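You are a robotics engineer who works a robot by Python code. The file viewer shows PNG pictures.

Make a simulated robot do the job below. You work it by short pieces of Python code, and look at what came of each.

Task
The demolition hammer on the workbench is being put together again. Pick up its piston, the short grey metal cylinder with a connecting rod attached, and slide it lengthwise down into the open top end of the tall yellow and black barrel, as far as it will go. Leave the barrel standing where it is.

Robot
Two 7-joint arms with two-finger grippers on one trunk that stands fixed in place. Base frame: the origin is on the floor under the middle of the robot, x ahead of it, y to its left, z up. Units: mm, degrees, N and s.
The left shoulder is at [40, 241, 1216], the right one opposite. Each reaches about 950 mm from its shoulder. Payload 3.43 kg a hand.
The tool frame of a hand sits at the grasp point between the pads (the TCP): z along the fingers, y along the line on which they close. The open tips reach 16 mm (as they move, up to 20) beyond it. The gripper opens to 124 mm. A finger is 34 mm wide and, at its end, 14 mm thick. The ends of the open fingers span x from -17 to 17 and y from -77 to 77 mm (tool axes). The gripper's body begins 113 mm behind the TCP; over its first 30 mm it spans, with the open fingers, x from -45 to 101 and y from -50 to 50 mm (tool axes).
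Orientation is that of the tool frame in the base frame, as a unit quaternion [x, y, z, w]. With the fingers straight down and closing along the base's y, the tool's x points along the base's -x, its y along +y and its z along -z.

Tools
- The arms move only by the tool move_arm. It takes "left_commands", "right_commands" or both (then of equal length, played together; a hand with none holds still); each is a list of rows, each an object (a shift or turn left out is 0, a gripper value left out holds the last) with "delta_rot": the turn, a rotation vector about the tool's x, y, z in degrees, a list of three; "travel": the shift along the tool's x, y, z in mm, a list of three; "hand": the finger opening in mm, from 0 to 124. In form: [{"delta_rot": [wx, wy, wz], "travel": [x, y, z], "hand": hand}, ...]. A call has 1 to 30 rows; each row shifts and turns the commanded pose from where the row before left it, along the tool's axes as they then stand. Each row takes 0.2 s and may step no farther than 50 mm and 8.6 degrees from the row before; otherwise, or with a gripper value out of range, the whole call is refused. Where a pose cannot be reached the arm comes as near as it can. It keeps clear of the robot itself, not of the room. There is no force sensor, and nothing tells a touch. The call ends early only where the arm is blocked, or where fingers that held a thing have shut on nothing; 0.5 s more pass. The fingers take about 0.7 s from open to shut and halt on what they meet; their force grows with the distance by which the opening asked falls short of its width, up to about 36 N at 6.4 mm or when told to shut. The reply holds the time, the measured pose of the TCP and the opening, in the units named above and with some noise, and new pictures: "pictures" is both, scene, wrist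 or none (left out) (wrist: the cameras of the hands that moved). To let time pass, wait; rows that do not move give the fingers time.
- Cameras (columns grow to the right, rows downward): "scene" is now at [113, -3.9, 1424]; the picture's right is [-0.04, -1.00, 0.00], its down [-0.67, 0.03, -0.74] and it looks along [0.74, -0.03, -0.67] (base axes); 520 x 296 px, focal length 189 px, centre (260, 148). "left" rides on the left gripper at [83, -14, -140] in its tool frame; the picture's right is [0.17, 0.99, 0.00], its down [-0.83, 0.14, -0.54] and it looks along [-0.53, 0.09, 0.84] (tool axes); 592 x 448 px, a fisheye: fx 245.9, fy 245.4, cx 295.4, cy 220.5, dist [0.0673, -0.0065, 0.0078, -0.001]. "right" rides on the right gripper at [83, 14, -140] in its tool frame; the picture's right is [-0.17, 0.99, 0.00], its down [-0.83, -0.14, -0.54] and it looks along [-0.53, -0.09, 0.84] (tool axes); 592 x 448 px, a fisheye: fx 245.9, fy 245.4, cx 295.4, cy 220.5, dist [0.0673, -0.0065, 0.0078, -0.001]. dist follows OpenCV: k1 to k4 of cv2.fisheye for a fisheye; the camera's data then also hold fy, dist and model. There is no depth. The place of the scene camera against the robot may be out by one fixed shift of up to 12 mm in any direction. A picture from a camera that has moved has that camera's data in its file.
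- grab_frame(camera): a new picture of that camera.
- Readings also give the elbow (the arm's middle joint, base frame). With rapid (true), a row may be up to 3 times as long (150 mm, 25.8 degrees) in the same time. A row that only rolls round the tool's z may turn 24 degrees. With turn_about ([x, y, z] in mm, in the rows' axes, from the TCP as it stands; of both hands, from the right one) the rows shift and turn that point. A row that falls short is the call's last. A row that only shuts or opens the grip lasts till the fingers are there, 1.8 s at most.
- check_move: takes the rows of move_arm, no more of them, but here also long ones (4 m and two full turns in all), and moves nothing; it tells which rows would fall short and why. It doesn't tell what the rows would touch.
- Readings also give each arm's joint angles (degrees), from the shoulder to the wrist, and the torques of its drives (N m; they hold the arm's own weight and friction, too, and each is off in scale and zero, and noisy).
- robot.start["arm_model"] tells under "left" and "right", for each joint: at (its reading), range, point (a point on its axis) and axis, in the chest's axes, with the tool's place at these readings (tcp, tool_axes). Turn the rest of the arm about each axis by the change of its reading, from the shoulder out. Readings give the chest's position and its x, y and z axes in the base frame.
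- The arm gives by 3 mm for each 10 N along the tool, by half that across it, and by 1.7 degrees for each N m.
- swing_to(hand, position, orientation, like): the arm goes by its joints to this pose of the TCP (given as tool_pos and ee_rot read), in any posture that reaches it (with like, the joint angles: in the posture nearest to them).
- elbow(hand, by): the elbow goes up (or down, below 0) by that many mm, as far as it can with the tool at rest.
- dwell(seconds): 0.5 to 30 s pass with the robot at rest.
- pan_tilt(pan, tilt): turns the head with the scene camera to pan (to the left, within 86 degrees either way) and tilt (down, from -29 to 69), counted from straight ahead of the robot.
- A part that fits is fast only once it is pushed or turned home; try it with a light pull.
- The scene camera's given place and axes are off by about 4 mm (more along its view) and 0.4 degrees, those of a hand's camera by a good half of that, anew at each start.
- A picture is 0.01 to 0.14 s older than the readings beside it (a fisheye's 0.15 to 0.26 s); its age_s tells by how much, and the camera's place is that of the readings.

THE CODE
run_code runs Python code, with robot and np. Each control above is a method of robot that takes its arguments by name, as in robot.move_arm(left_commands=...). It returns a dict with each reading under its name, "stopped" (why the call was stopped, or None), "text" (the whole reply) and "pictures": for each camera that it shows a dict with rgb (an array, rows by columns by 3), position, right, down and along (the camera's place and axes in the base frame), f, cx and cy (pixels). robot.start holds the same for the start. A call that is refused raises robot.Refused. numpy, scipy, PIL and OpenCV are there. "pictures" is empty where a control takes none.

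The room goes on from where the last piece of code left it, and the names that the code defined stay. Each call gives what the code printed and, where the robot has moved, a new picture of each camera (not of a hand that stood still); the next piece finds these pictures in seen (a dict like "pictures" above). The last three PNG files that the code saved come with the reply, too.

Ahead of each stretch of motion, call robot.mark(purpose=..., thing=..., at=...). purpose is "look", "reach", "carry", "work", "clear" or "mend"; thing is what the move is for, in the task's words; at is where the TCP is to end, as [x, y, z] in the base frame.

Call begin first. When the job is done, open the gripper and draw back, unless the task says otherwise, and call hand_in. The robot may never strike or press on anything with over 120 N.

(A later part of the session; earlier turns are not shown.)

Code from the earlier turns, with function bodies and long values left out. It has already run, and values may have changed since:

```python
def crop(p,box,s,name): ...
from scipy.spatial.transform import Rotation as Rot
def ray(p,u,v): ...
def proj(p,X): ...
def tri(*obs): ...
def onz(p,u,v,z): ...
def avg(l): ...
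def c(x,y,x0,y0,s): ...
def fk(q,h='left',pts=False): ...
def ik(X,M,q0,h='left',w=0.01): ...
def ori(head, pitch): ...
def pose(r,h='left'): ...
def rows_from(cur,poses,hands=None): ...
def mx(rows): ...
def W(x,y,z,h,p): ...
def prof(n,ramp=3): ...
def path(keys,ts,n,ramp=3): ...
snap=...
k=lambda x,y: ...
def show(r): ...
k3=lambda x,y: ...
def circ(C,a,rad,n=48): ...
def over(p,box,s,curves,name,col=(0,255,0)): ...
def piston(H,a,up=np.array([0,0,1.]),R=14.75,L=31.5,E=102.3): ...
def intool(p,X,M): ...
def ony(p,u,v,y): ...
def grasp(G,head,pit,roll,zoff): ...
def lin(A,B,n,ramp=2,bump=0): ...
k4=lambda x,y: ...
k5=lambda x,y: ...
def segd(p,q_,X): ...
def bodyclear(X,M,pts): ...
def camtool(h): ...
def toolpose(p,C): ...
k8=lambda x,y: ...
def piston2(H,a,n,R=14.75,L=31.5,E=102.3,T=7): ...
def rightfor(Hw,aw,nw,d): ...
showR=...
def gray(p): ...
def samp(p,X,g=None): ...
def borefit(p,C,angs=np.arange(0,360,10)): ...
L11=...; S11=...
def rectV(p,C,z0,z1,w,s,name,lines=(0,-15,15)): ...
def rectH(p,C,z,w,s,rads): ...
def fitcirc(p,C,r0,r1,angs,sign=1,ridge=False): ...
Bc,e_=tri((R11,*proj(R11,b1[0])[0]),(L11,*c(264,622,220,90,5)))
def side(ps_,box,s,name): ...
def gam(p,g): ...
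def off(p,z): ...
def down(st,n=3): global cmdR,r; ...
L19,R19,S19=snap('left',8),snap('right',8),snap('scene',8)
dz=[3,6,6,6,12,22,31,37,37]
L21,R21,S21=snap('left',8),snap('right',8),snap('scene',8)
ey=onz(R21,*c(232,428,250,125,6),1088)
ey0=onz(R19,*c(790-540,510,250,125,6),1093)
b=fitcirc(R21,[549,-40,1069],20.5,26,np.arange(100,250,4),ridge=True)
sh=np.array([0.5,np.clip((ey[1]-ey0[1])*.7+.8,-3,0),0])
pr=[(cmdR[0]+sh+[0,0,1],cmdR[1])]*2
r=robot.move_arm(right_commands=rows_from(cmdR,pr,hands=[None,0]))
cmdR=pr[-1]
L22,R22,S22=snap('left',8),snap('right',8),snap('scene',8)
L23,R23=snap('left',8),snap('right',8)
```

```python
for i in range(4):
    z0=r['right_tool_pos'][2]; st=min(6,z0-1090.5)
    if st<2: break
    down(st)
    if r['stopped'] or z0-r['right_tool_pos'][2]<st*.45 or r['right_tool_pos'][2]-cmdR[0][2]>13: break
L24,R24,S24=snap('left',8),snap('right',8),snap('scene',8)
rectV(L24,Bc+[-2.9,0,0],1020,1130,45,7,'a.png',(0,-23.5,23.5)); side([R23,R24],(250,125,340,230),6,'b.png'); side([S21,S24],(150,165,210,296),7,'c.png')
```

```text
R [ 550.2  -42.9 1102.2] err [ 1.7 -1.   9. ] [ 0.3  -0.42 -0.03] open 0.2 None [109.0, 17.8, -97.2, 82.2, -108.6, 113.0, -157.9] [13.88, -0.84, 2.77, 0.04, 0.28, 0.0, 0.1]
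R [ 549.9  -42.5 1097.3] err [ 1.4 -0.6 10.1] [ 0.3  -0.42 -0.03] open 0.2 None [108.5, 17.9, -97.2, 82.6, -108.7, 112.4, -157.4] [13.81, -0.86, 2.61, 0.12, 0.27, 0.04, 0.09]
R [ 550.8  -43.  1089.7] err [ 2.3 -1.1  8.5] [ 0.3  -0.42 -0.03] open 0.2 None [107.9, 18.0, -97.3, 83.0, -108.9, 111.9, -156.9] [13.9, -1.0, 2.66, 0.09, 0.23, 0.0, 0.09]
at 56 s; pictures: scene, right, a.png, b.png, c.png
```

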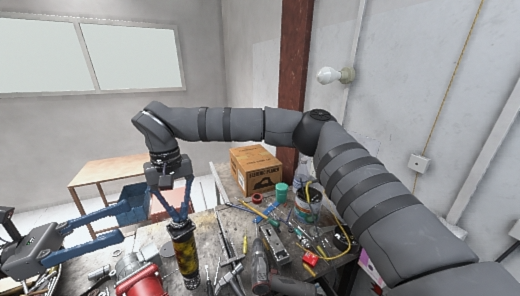

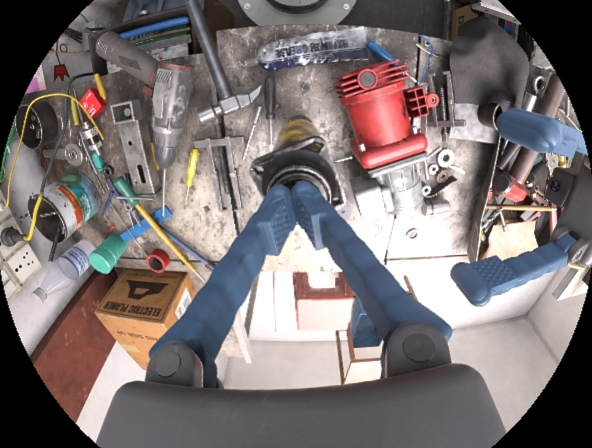

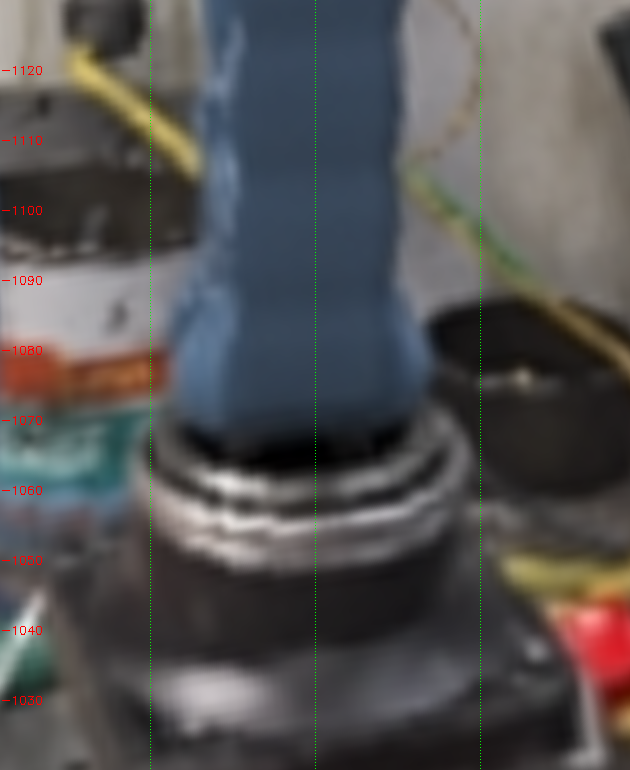

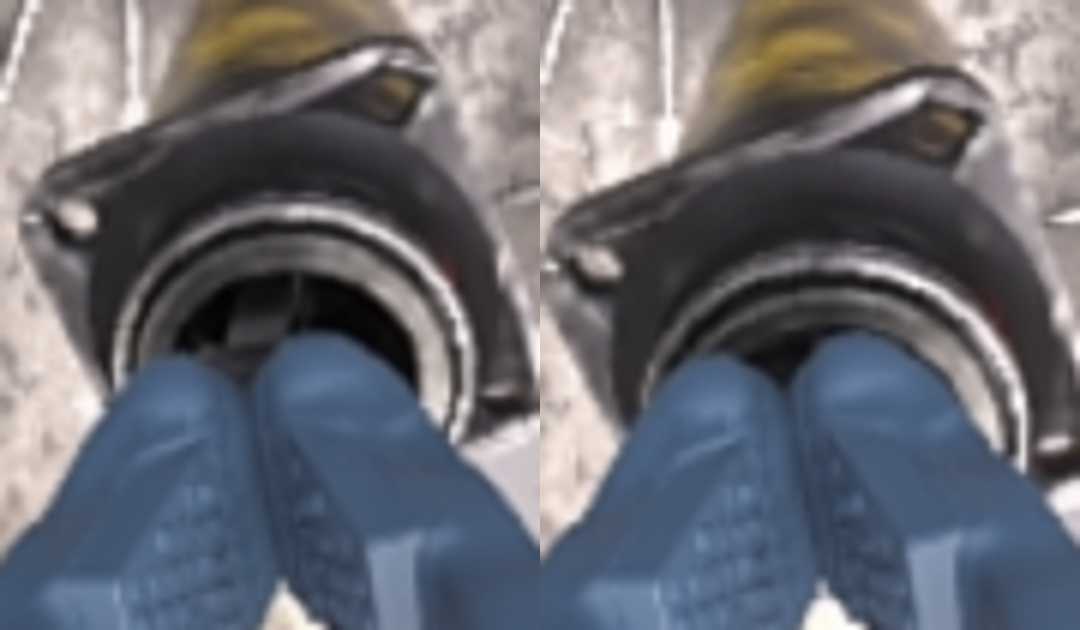

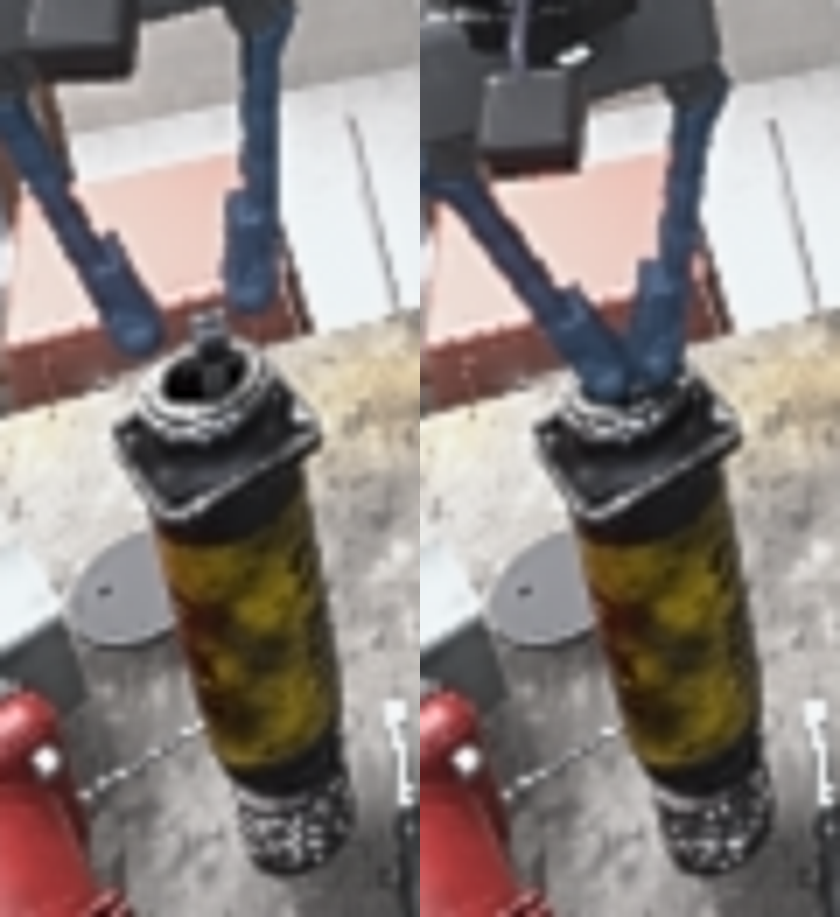

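```python
robot.mark(purpose="work",thing="piston",at=[550,-40,1085])
pr=[(cmdR[0]+np.array(d),cmdR[1]) for d in ([-.2,1,-.5],[-.4,2,-1.5],[-.5,2.4,-3],[-.5,2.4,-4.5])]
r=robot.move_arm(right_commands=rows_from(cmdR,pr)); cmdR=pr[-1]; showR(r)
L25,R25,S25=snap('left',8),snap('right',8),snap('scene',8)
side([gam(L24,.7),gam(L25,.7)],(248,180,302,240),11,'a.png'); side([gam(R24,.7),gam(R25,.7)],(250,125,340,230),6,'b.png'); side([S21,S24,S25],(150,165,210,296),7,'c.png')
```

```text
R [ 549.   -41.8 1083.8] err [ 1.  -2.3  7.1] [ 0.06 -0.2   0.2 ] open 0.2 None [107.4, 17.9, -97.4, 83.3, -109.1, 111.4, -156.2] [16.05, -1.79, 4.54, -0.13, 0.3, -0.2, 0.12]
at 57 s; pictures: scene, right, a.png, b.png, c.png
```

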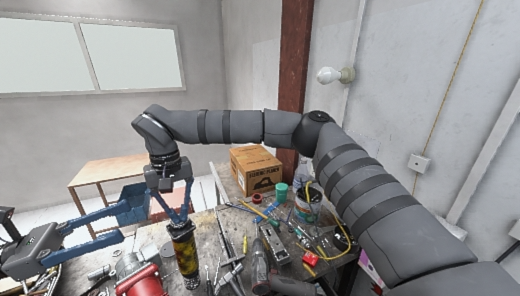

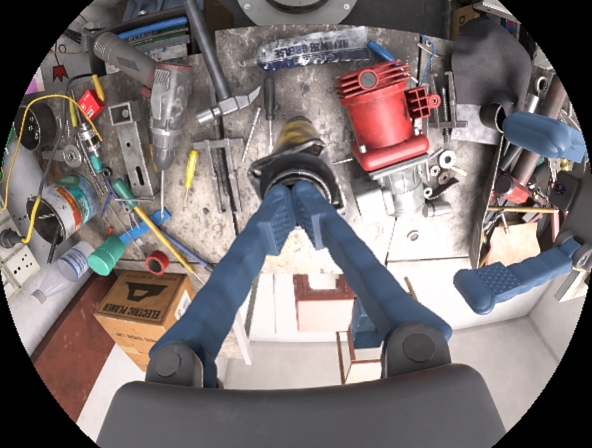

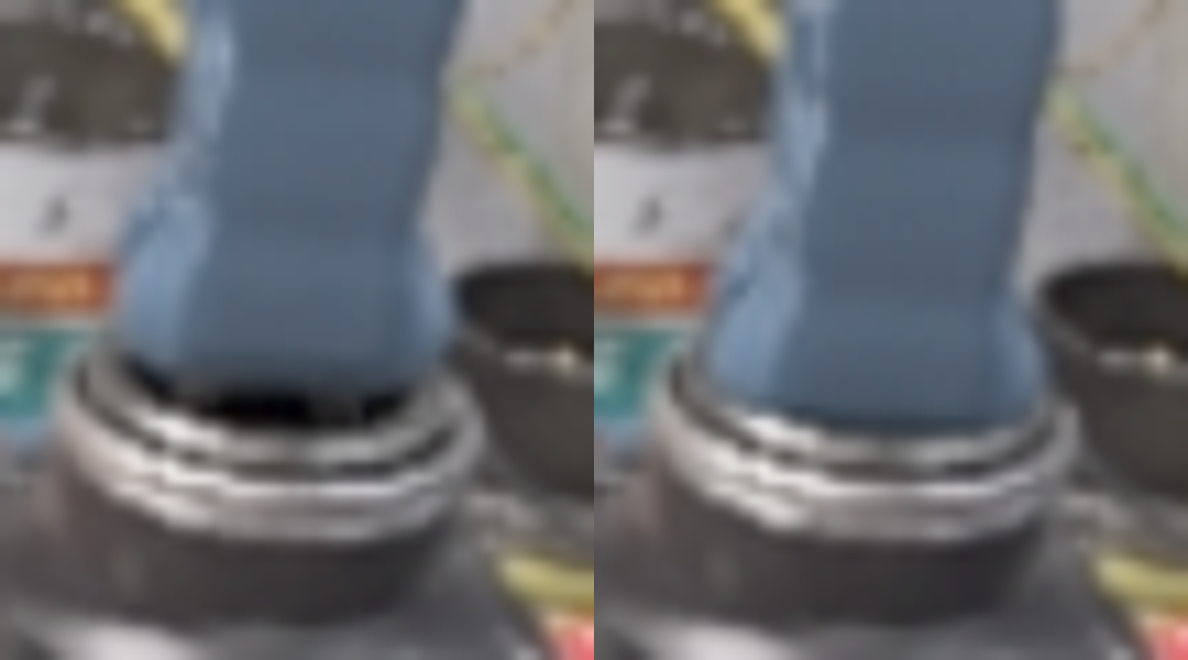

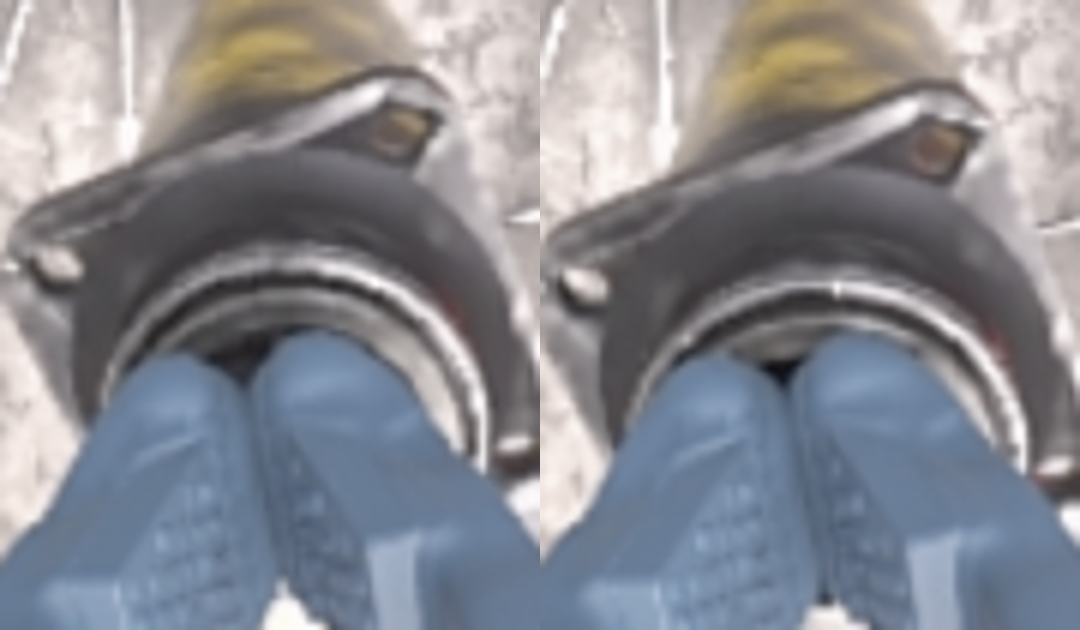

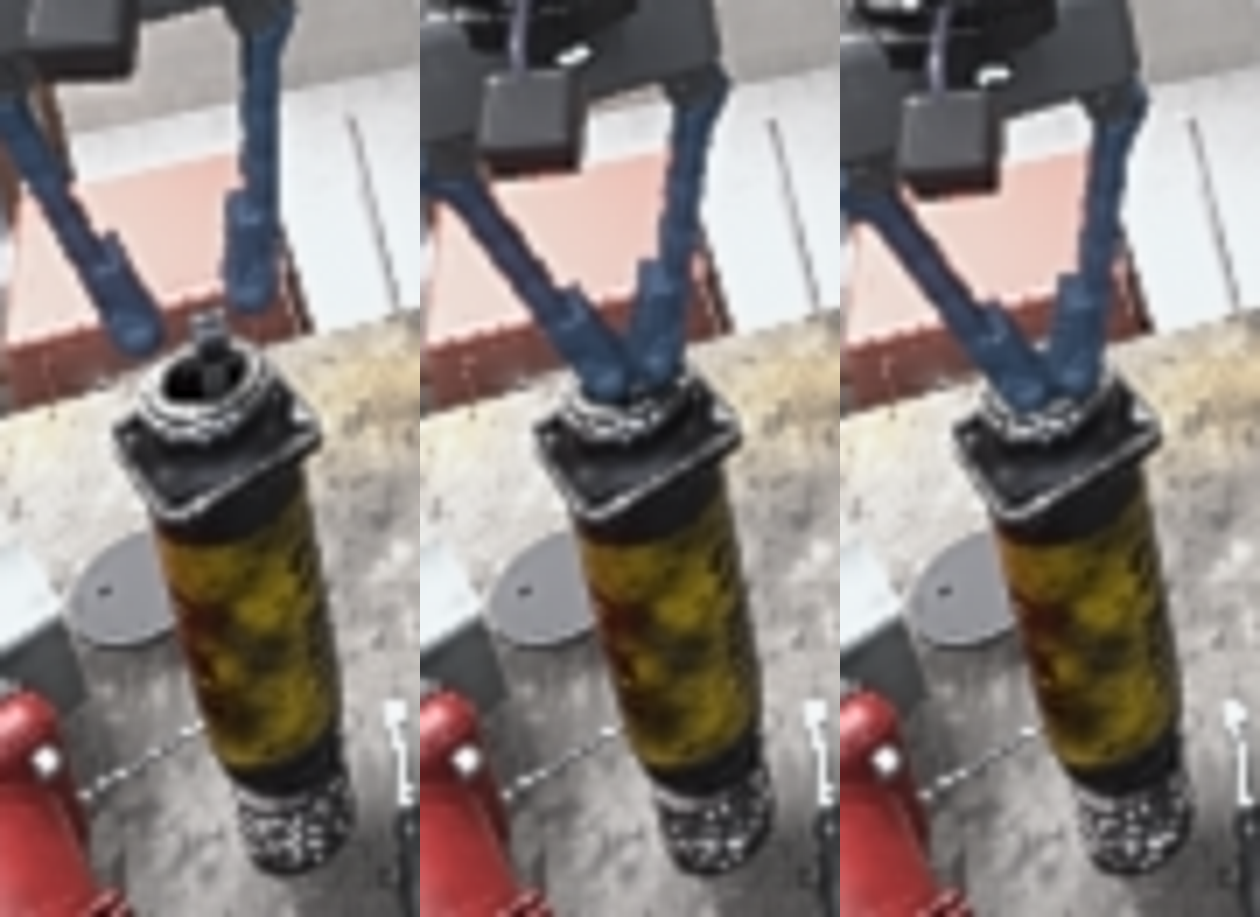

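```python
robot.mark(purpose="work",thing="piston",at=[549,-41,1080])
down(6)
L26,R26,S26=snap('left',8),snap('right',8),snap('scene',8)
side([gam(L25,.7),gam(L26,.7)],(248,180,302,240),11,'a.png'); side([gam(R25,.7),gam(R26,.7)],(250,125,340,230),6,'b.png'); side([S21,S25,S26],(150,165,210,296),7,'c.png')
```

```text
R [ 551.5  -41.9 1080.1] err [ 3.5 -2.4  9.4] [ 0.07 -0.43  0.08] open 0.2 None [107.1, 18.0, -97.4, 83.5, -109.3, 111.0, -155.9] [11.91, -2.4, 1.82, 0.89, 0.58, 0.07, 0.13]
at 58 s; pictures: scene, a.png, b.png, c.png
```

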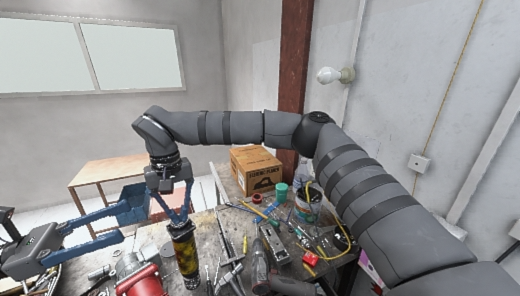

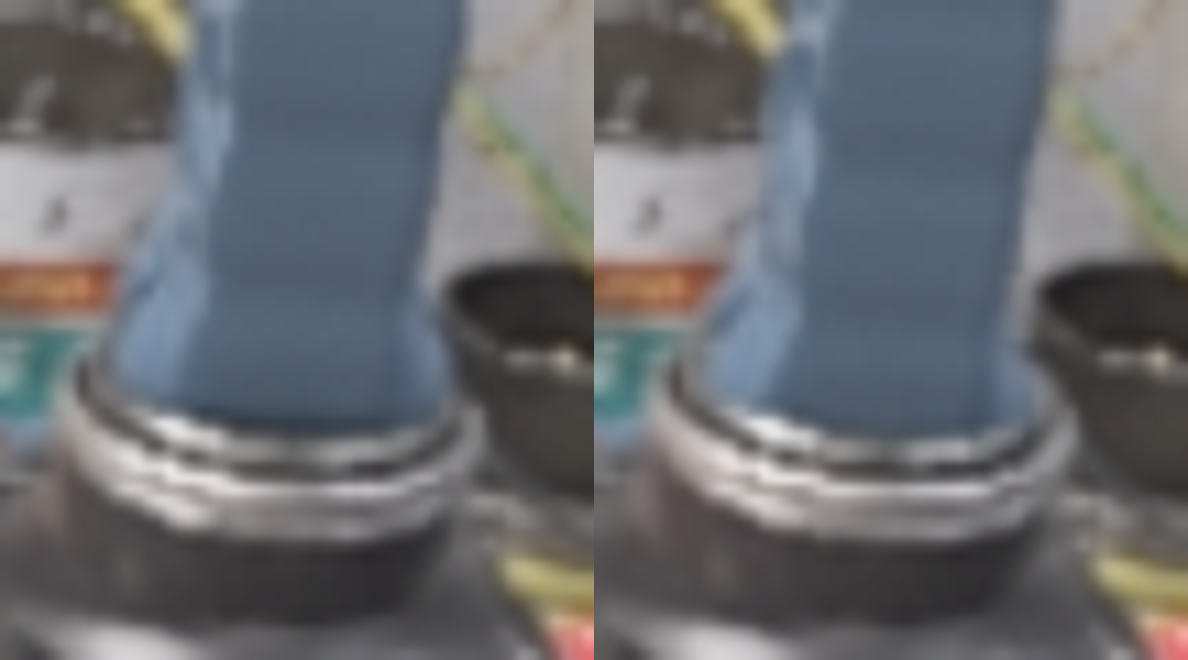

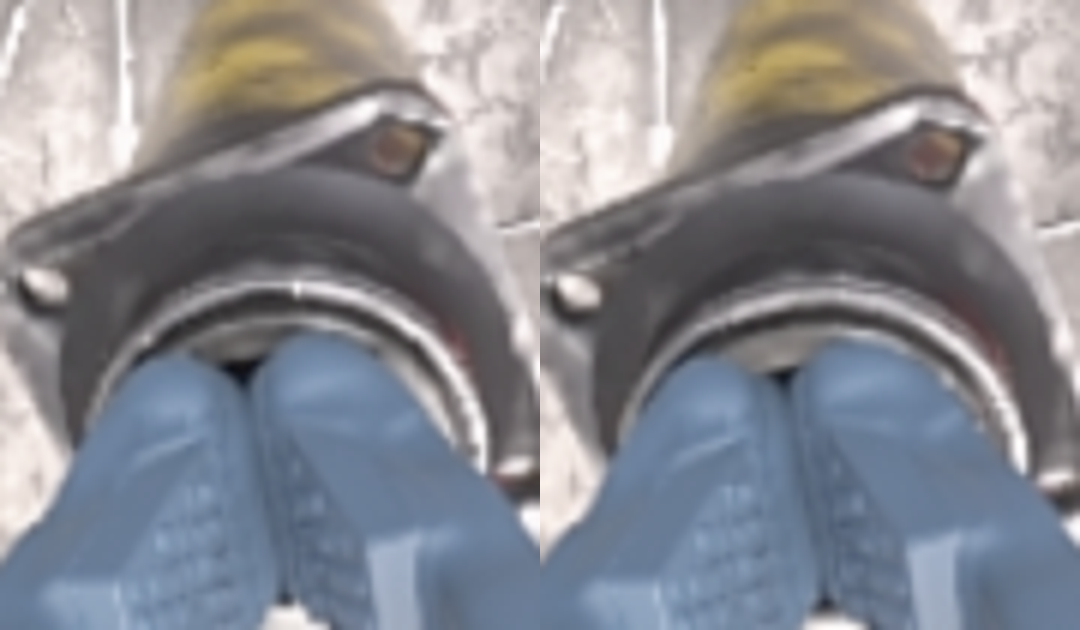

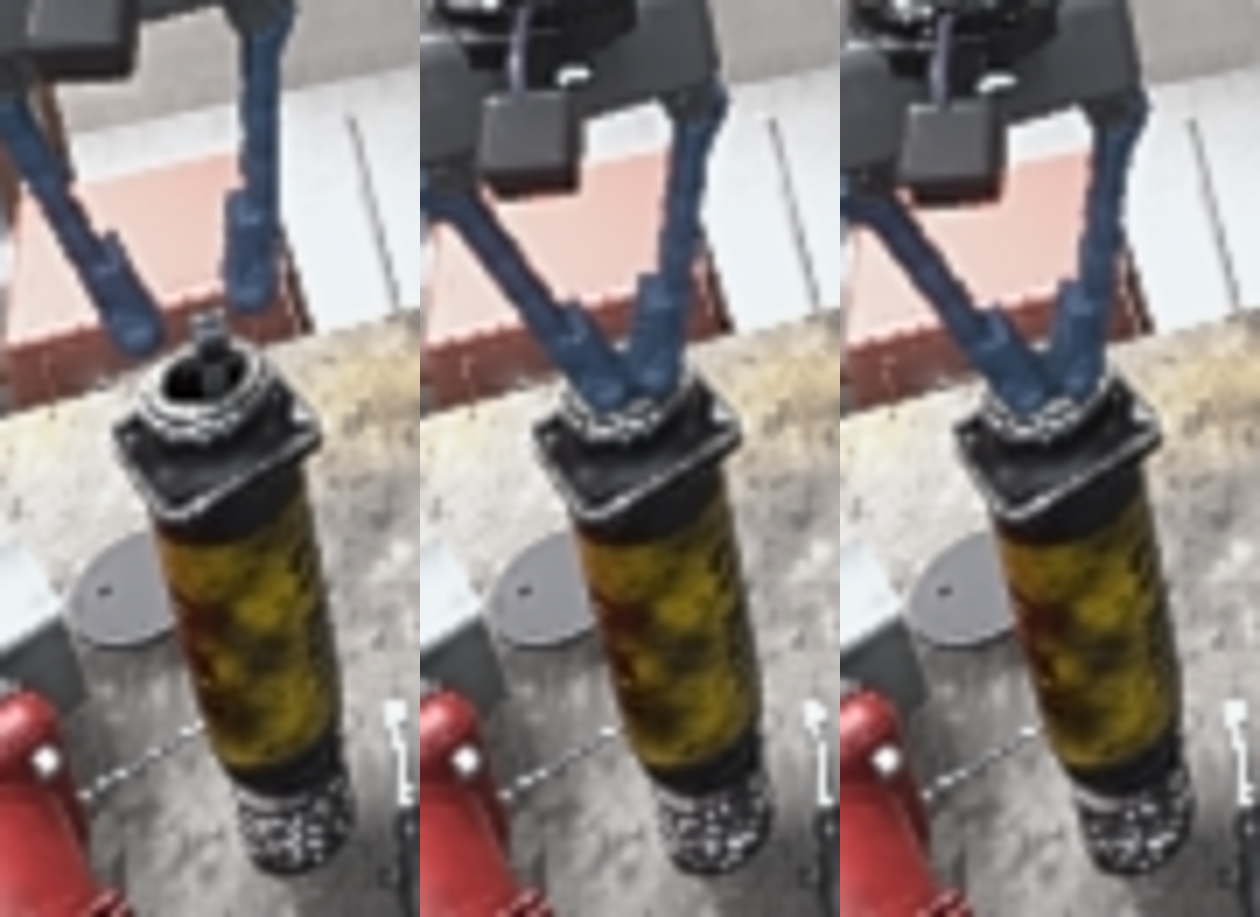

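```python
down(6)
L27,R27,S27=snap('left',8),snap('right',8),snap('scene',8)
side([gam(L26,.7),gam(L27,.7)],(248,180,302,240),11,'a.png'); side([gam(R26,.7),gam(R27,.7)],(250,125,340,230),6,'b.png'); side([S21,S26,S27],(150,165,210,296),7,'c.png')
```

```text
R [ 551.4  -41.9 1079.9] err [ 3.4 -2.4 15.2] [-0.04 -0.66  0.09] open 0.2 None [107.1, 18.0, -97.5, 83.5, -109.4, 110.9, -155.8] [7.13, -3.48, -1.06, 1.92, 0.65, -0.14, 0.15]
at 59 s; pictures: scene, a.png, b.png, c.png
```

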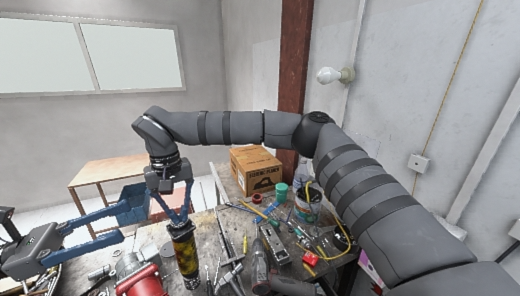

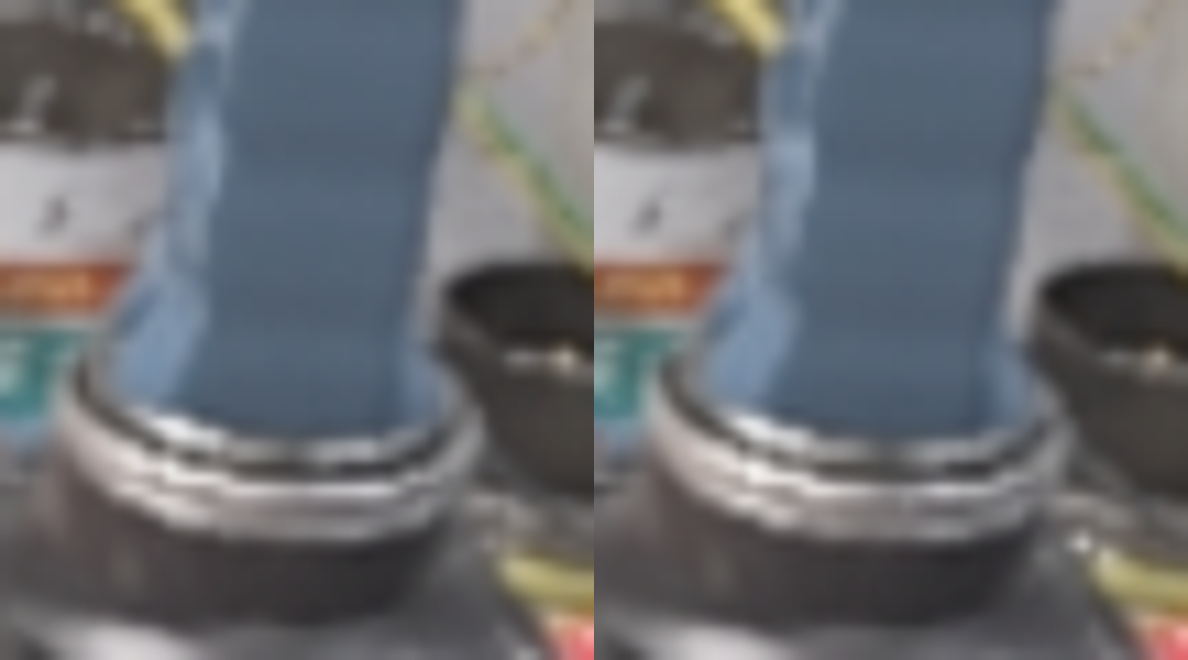

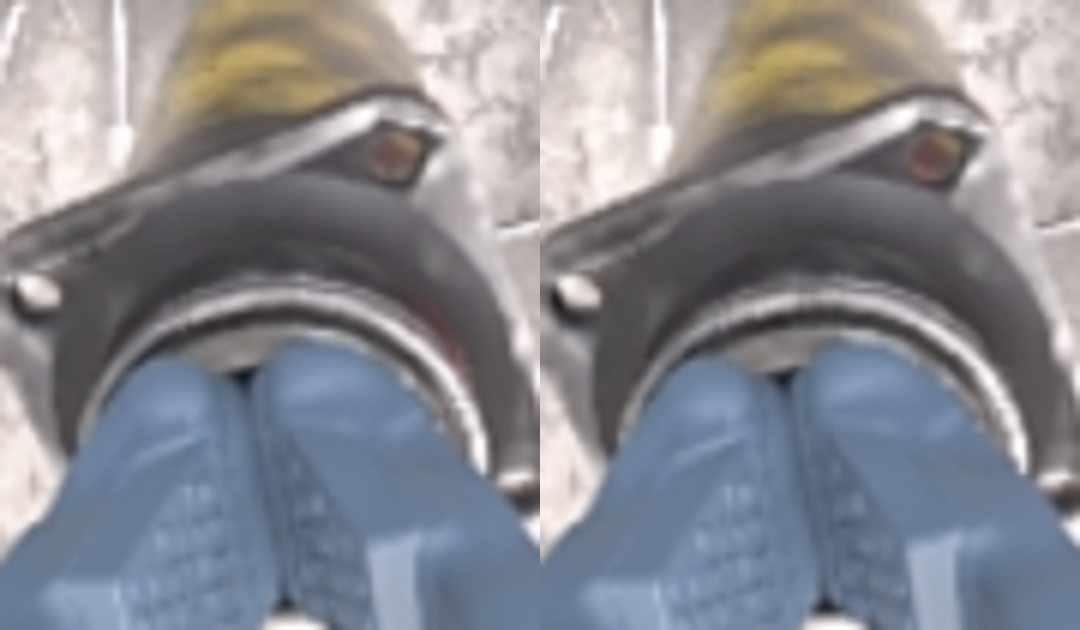

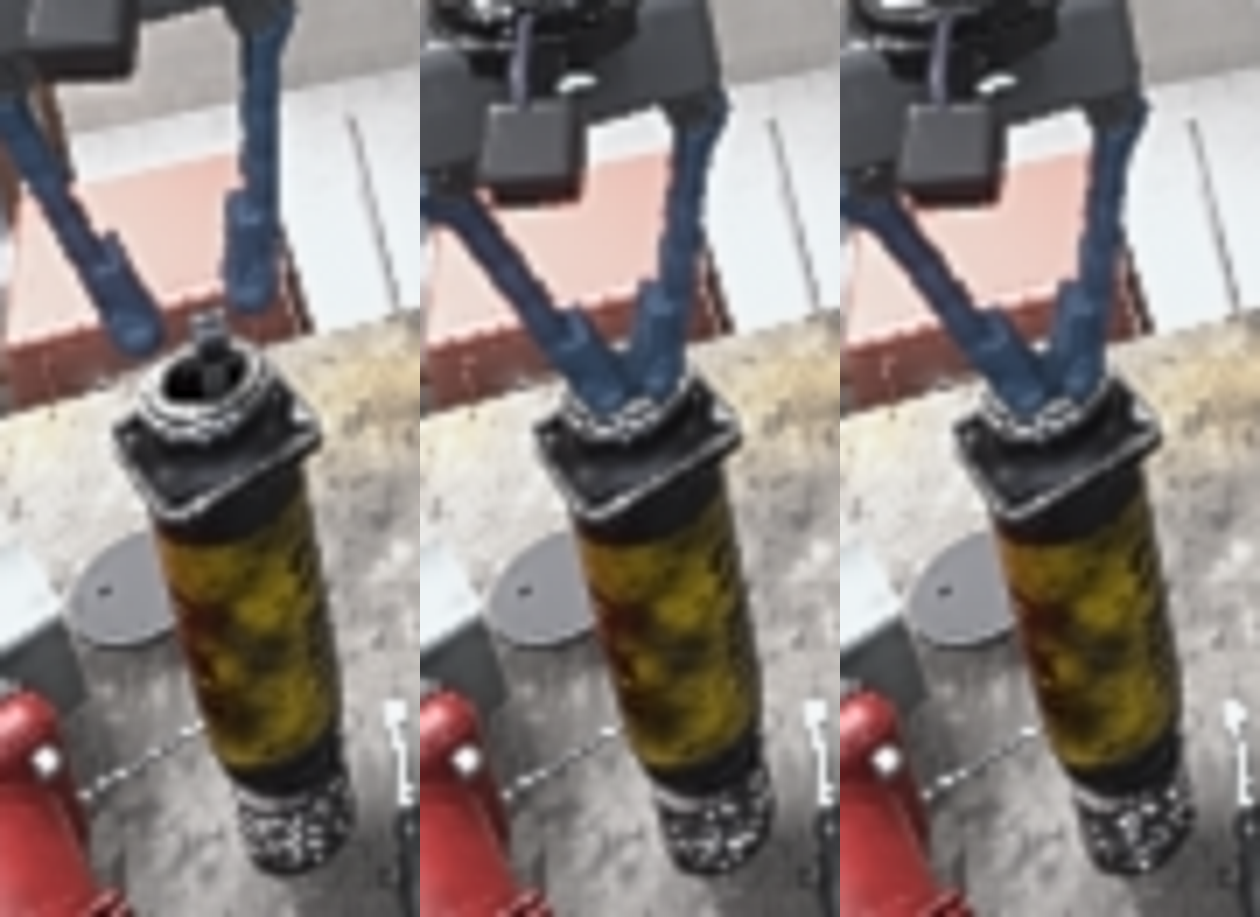

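```python
M0=cmdR[1]; axis_xy=cmdR[0][:2]+np.array([1.0,0]); print(axis_xy,M0.round(3))
def corner(M,zlow,th,op=40,dxy=(0,0)):
    # centre of the lower end of the +y finger's tip, in tool axes
    ct=np.array([10*np.sign(-M[2,0]),op/2+7,13.])
    return np.array([axis_xy[0]+dxy[0],axis_xy[1]+dxy[1],zlow+7])-M@ct,M
yh=M0[:,1].copy(); yh[2]=0; yh/=np.linalg.norm(yh)
Mv=np.stack([np.cross(yh,[0,0,-1.]),yh,[0,0,-1.]],1)
for th in (-42,42):
    Mt=Rot.from_rotvec(yh*np.radians(th)).as_matrix()@Mv
    print(th,Mt[:,2].round(2),corner(Mt,1078,th)[0],robot.check_move(right_commands=rows_from(cmdR,[(cmdR[0]+[0,0,40],M0),corner(Mt,1078,th),corner(Mt,1040,th)]))['text'])
```

```text
[548.95357145 -39.54232141] [[-0.997 -0.075 -0.021]
 [-0.074  0.997 -0.016]
 [ 0.022 -0.014 -1.   ]]
-42 [ 0.67  0.05 -0.74] [ 549.70644264  -66.56155727 1101.35218879] every row is in reach
42 [-0.67 -0.05 -0.74] [ 552.23386287  -66.3722601  1101.35218879] right hand would fall short: row 2, 3 (row 2: joint 7 at its end (1 is at the shoulder); short by 19.0 mm and 28.0 degrees; no clear posture reaches the last pose from here; it does with the tool turned by [17.0, -20.0, -14.0] degrees about the base axes)
at 59 s; pictures: scene
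```

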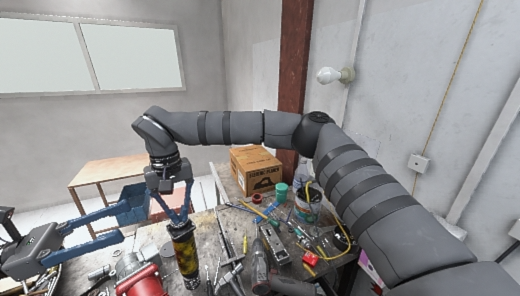

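```python
Mt=Rot.from_rotvec(yh*np.radians(-42)).as_matrix()@Mv
tgt=corner(Mt,1078,-42)
robot.mark(purpose="reach",thing="piston",at=tgt[0].round().tolist())
pr=[(cmdR[0]+np.array([min(1,d/15),0,d]),cmdR[1]) for d in (5,10,15,20,26,35,45,55)]
r=robot.move_arm(right_commands=rows_from(cmdR,pr,hands=[None]*7+[40])); cmdR=pr[-1]; showR(r)
L28,R28,S28=snap('left',8),snap('right',8),snap('scene',8)
side([gam(L11,.7),gam(L28,.7)],(248,180,302,240),11,'a.png'); side([gam(R21,.7),gam(R28,.7)],(250,125,340,230),6,'b.png'); side([S11,S28],(150,165,210,296),7,'c.png')
```

```text
R [ 549.8  -42.8 1119.9] err [ 0.8 -3.3  0.2] [0.05 0.03 0.08] open 40.0 None [111.2, 17.1, -97.8, 80.6, -107.0, 114.4, -159.7] [23.91, -0.67, 8.25, -2.53, 0.09, 0.05, 0.06]
at 61 s; pictures: scene, right, a.png, b.png, c.png
```

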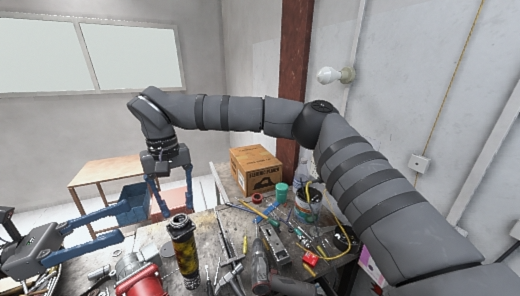

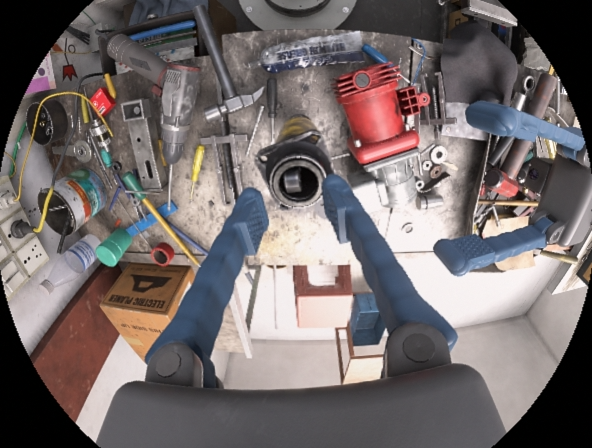

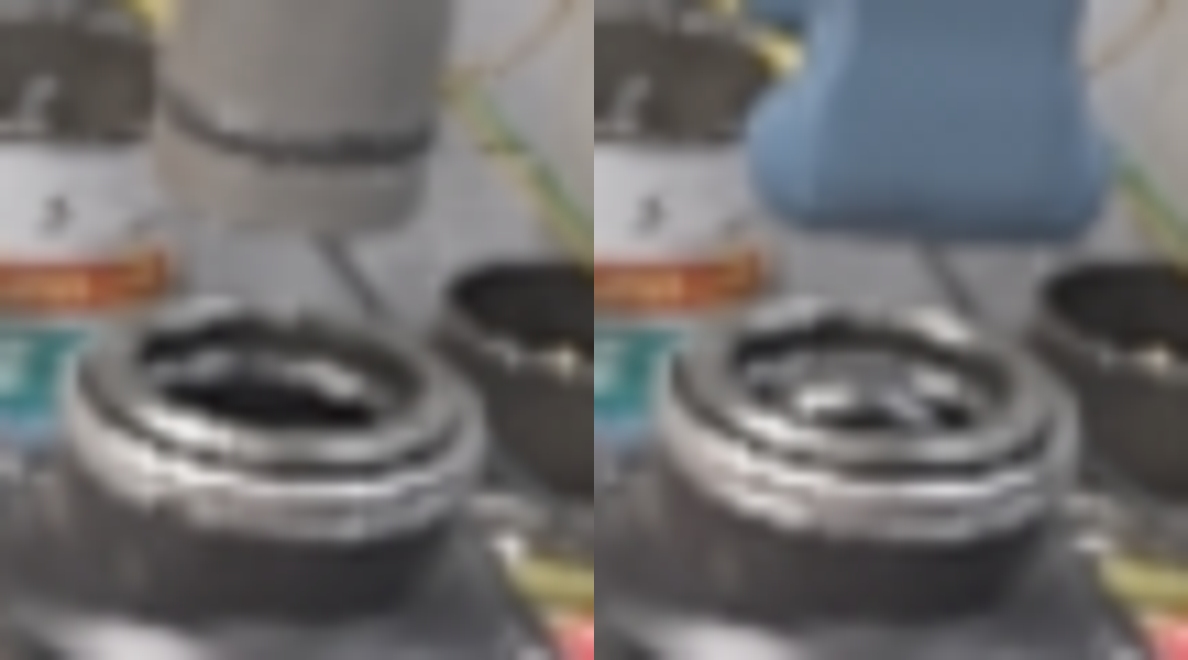

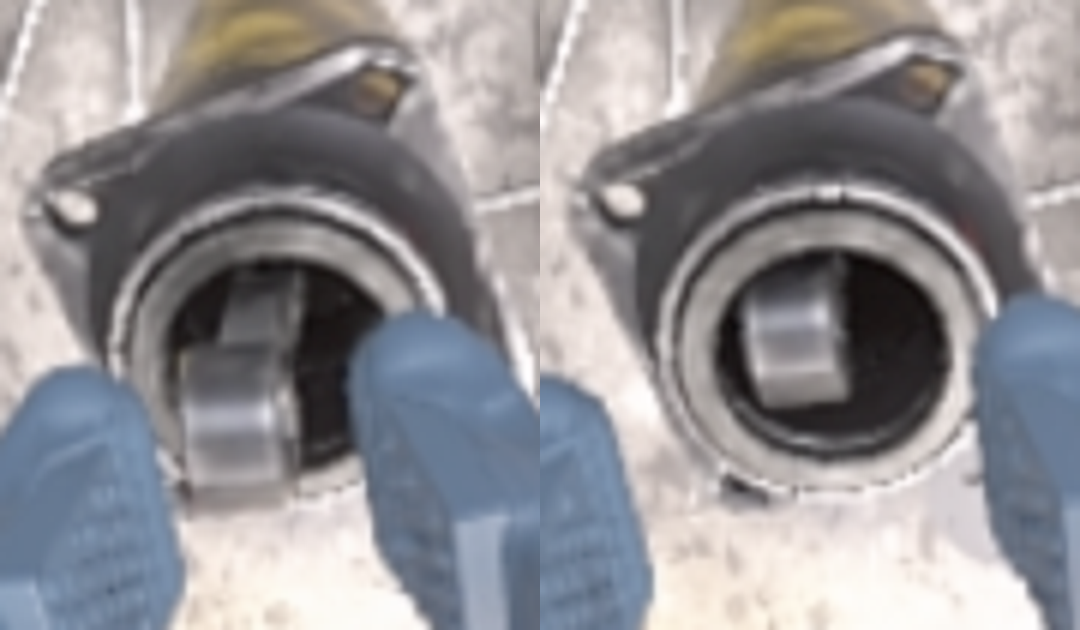

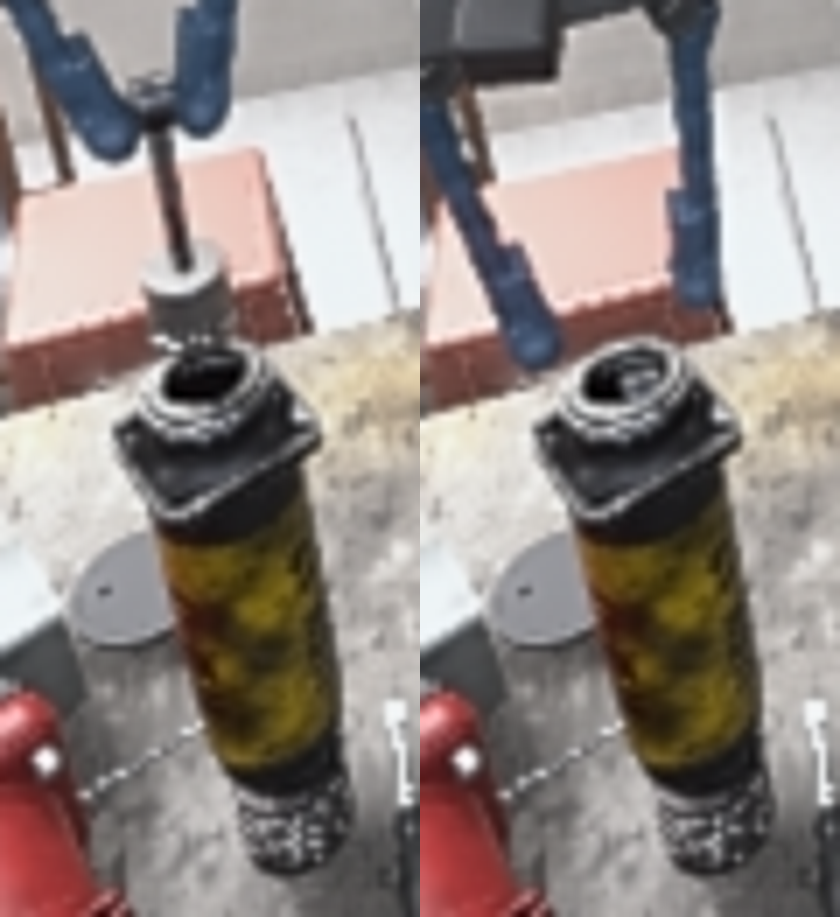

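```python
print('eye top',tri((L28,*c(848-594,368,248,180,11)),(R28,*c(795-540,350,250,125,6))),fitcirc(R28,[550,-42,1069.5],13,19,np.arange(0,360,6)))
tgt=corner(Mt,1076,-42,dxy=(0,-1))
pr=lin(cmdR,tgt,9,2,bump=6); rows=rows_from(cmdR,pr); print(mx(rows))
r=robot.move_arm(right_commands=rows); cmdR=pr[-1]; showR(r)
L29,R29,S29=snap('left',8),snap('right',8),snap('scene',8)
rectV(L29,Bc+[-2,0,0],1020,1130,45,7,'a.png',(0,-23.5,23.5)); crop(gam(R29,.7),(270,125,400,260),6,'b.png'); side([S28,S29],(150,165,220,260),8,'c.png')
```

```text
eye top (array([ 550.8,  -47.4, 1067.5]), [0.2, 0.2]) (array([ 551.59,  -42.12, 1069.5 ]), np.float64(16.84), np.float64(0.18))
(np.float64(5.933497619448414), np.float64(5.408989646874914))
R [ 552.5  -69.1 1098.5] err [ 2.8 -1.5 -0.9] [0.01 0.27 0.14] open 40.0 None [109.6, 32.3, -99.6, 123.0, -146.7, 96.0, -118.2] [18.71, -0.96, 8.07, -1.54, -0.73, -0.35, 0.1]
at 63 s; pictures: scene, right, a.png, b.png, c.png
```

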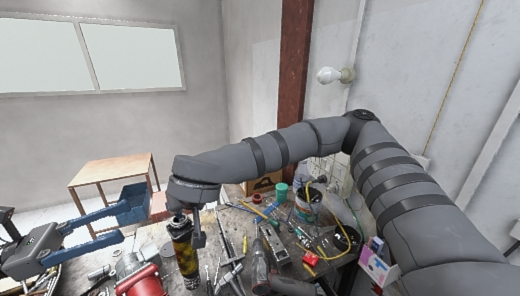

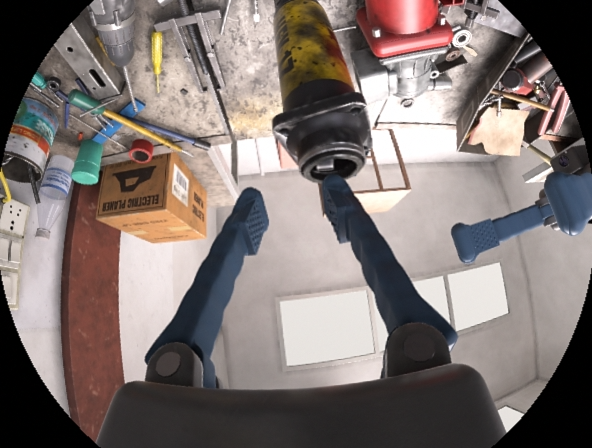

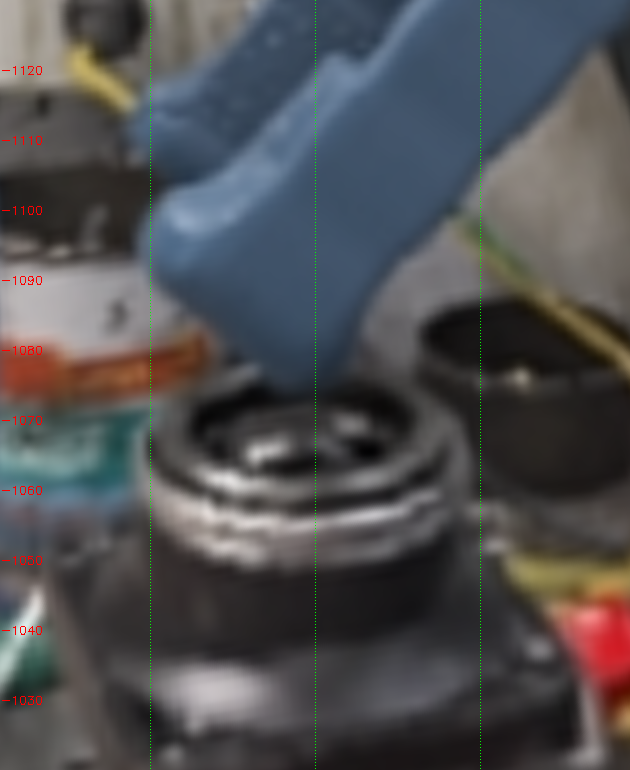

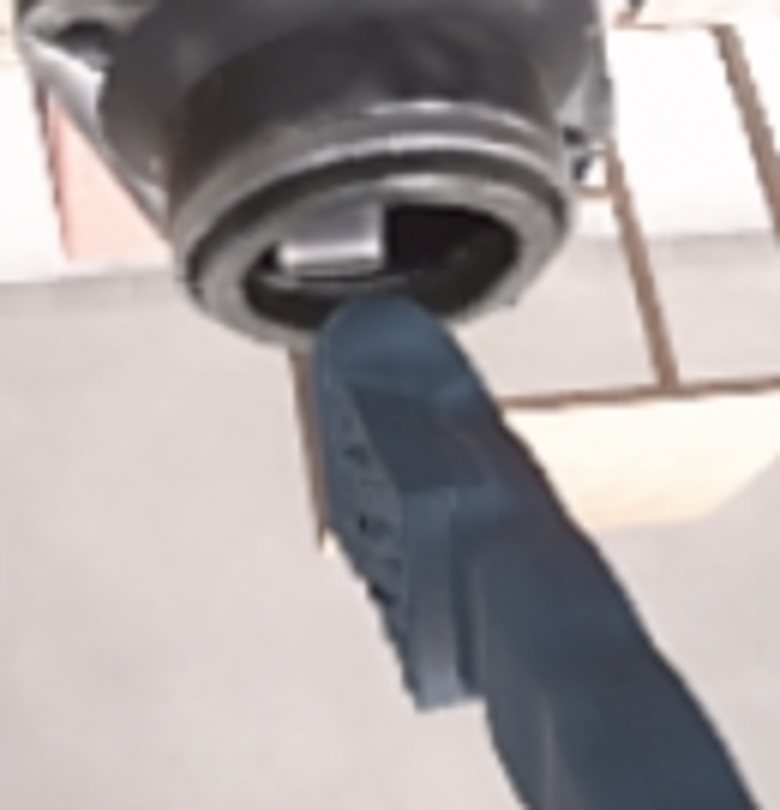

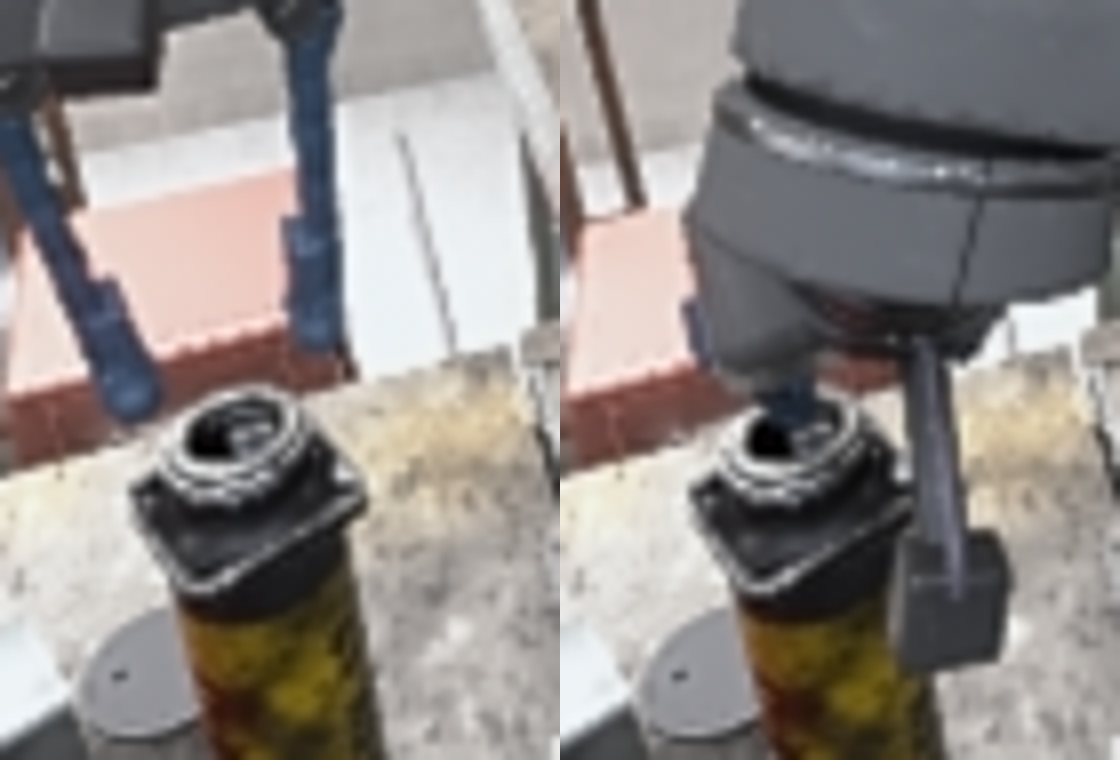

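```python
robot.mark(purpose="work",thing="piston",at=(cmdR[0]+[-.5,-3.5,-16]).round().tolist())
pr=[(cmdR[0]+np.array(d),cmdR[1]) for d in ([-.3,-2,-2],[-.5,-3.5,-4.5],[-.5,-3.5,-7.5],[-.5,-3.5,-10.5],[-.5,-3.5,-13.5],[-.5,-3.5,-16])]
r=robot.move_arm(right_commands=rows_from(cmdR,pr)); cmdR=pr[-1]; showR(r)
L30,R30,S30=snap('left',8),snap('right',8),snap('scene',8)
side([gam(L29,.7),gam(L30,.7)],(248,175,302,240),11,'a.png'); side([gam(R29,.7),gam(R30,.7)],(285,135,380,230),6,'b.png'); side([S29,S30],(150,195,220,296),8,'c.png')
```

```text
R [ 550.3  -72.4 1088.2] err [ 1.1 -1.3  4.8] [ 0.43 -0.08  0.05] open 39.3 None [108.5, 33.2, -100.4, 124.1, -148.4, 95.1, -116.8] [13.46, -2.04, 4.22, -0.15, 0.88, 0.21, -0.07]
at 65 s; pictures: scene, right, a.png, b.png, c.png
```

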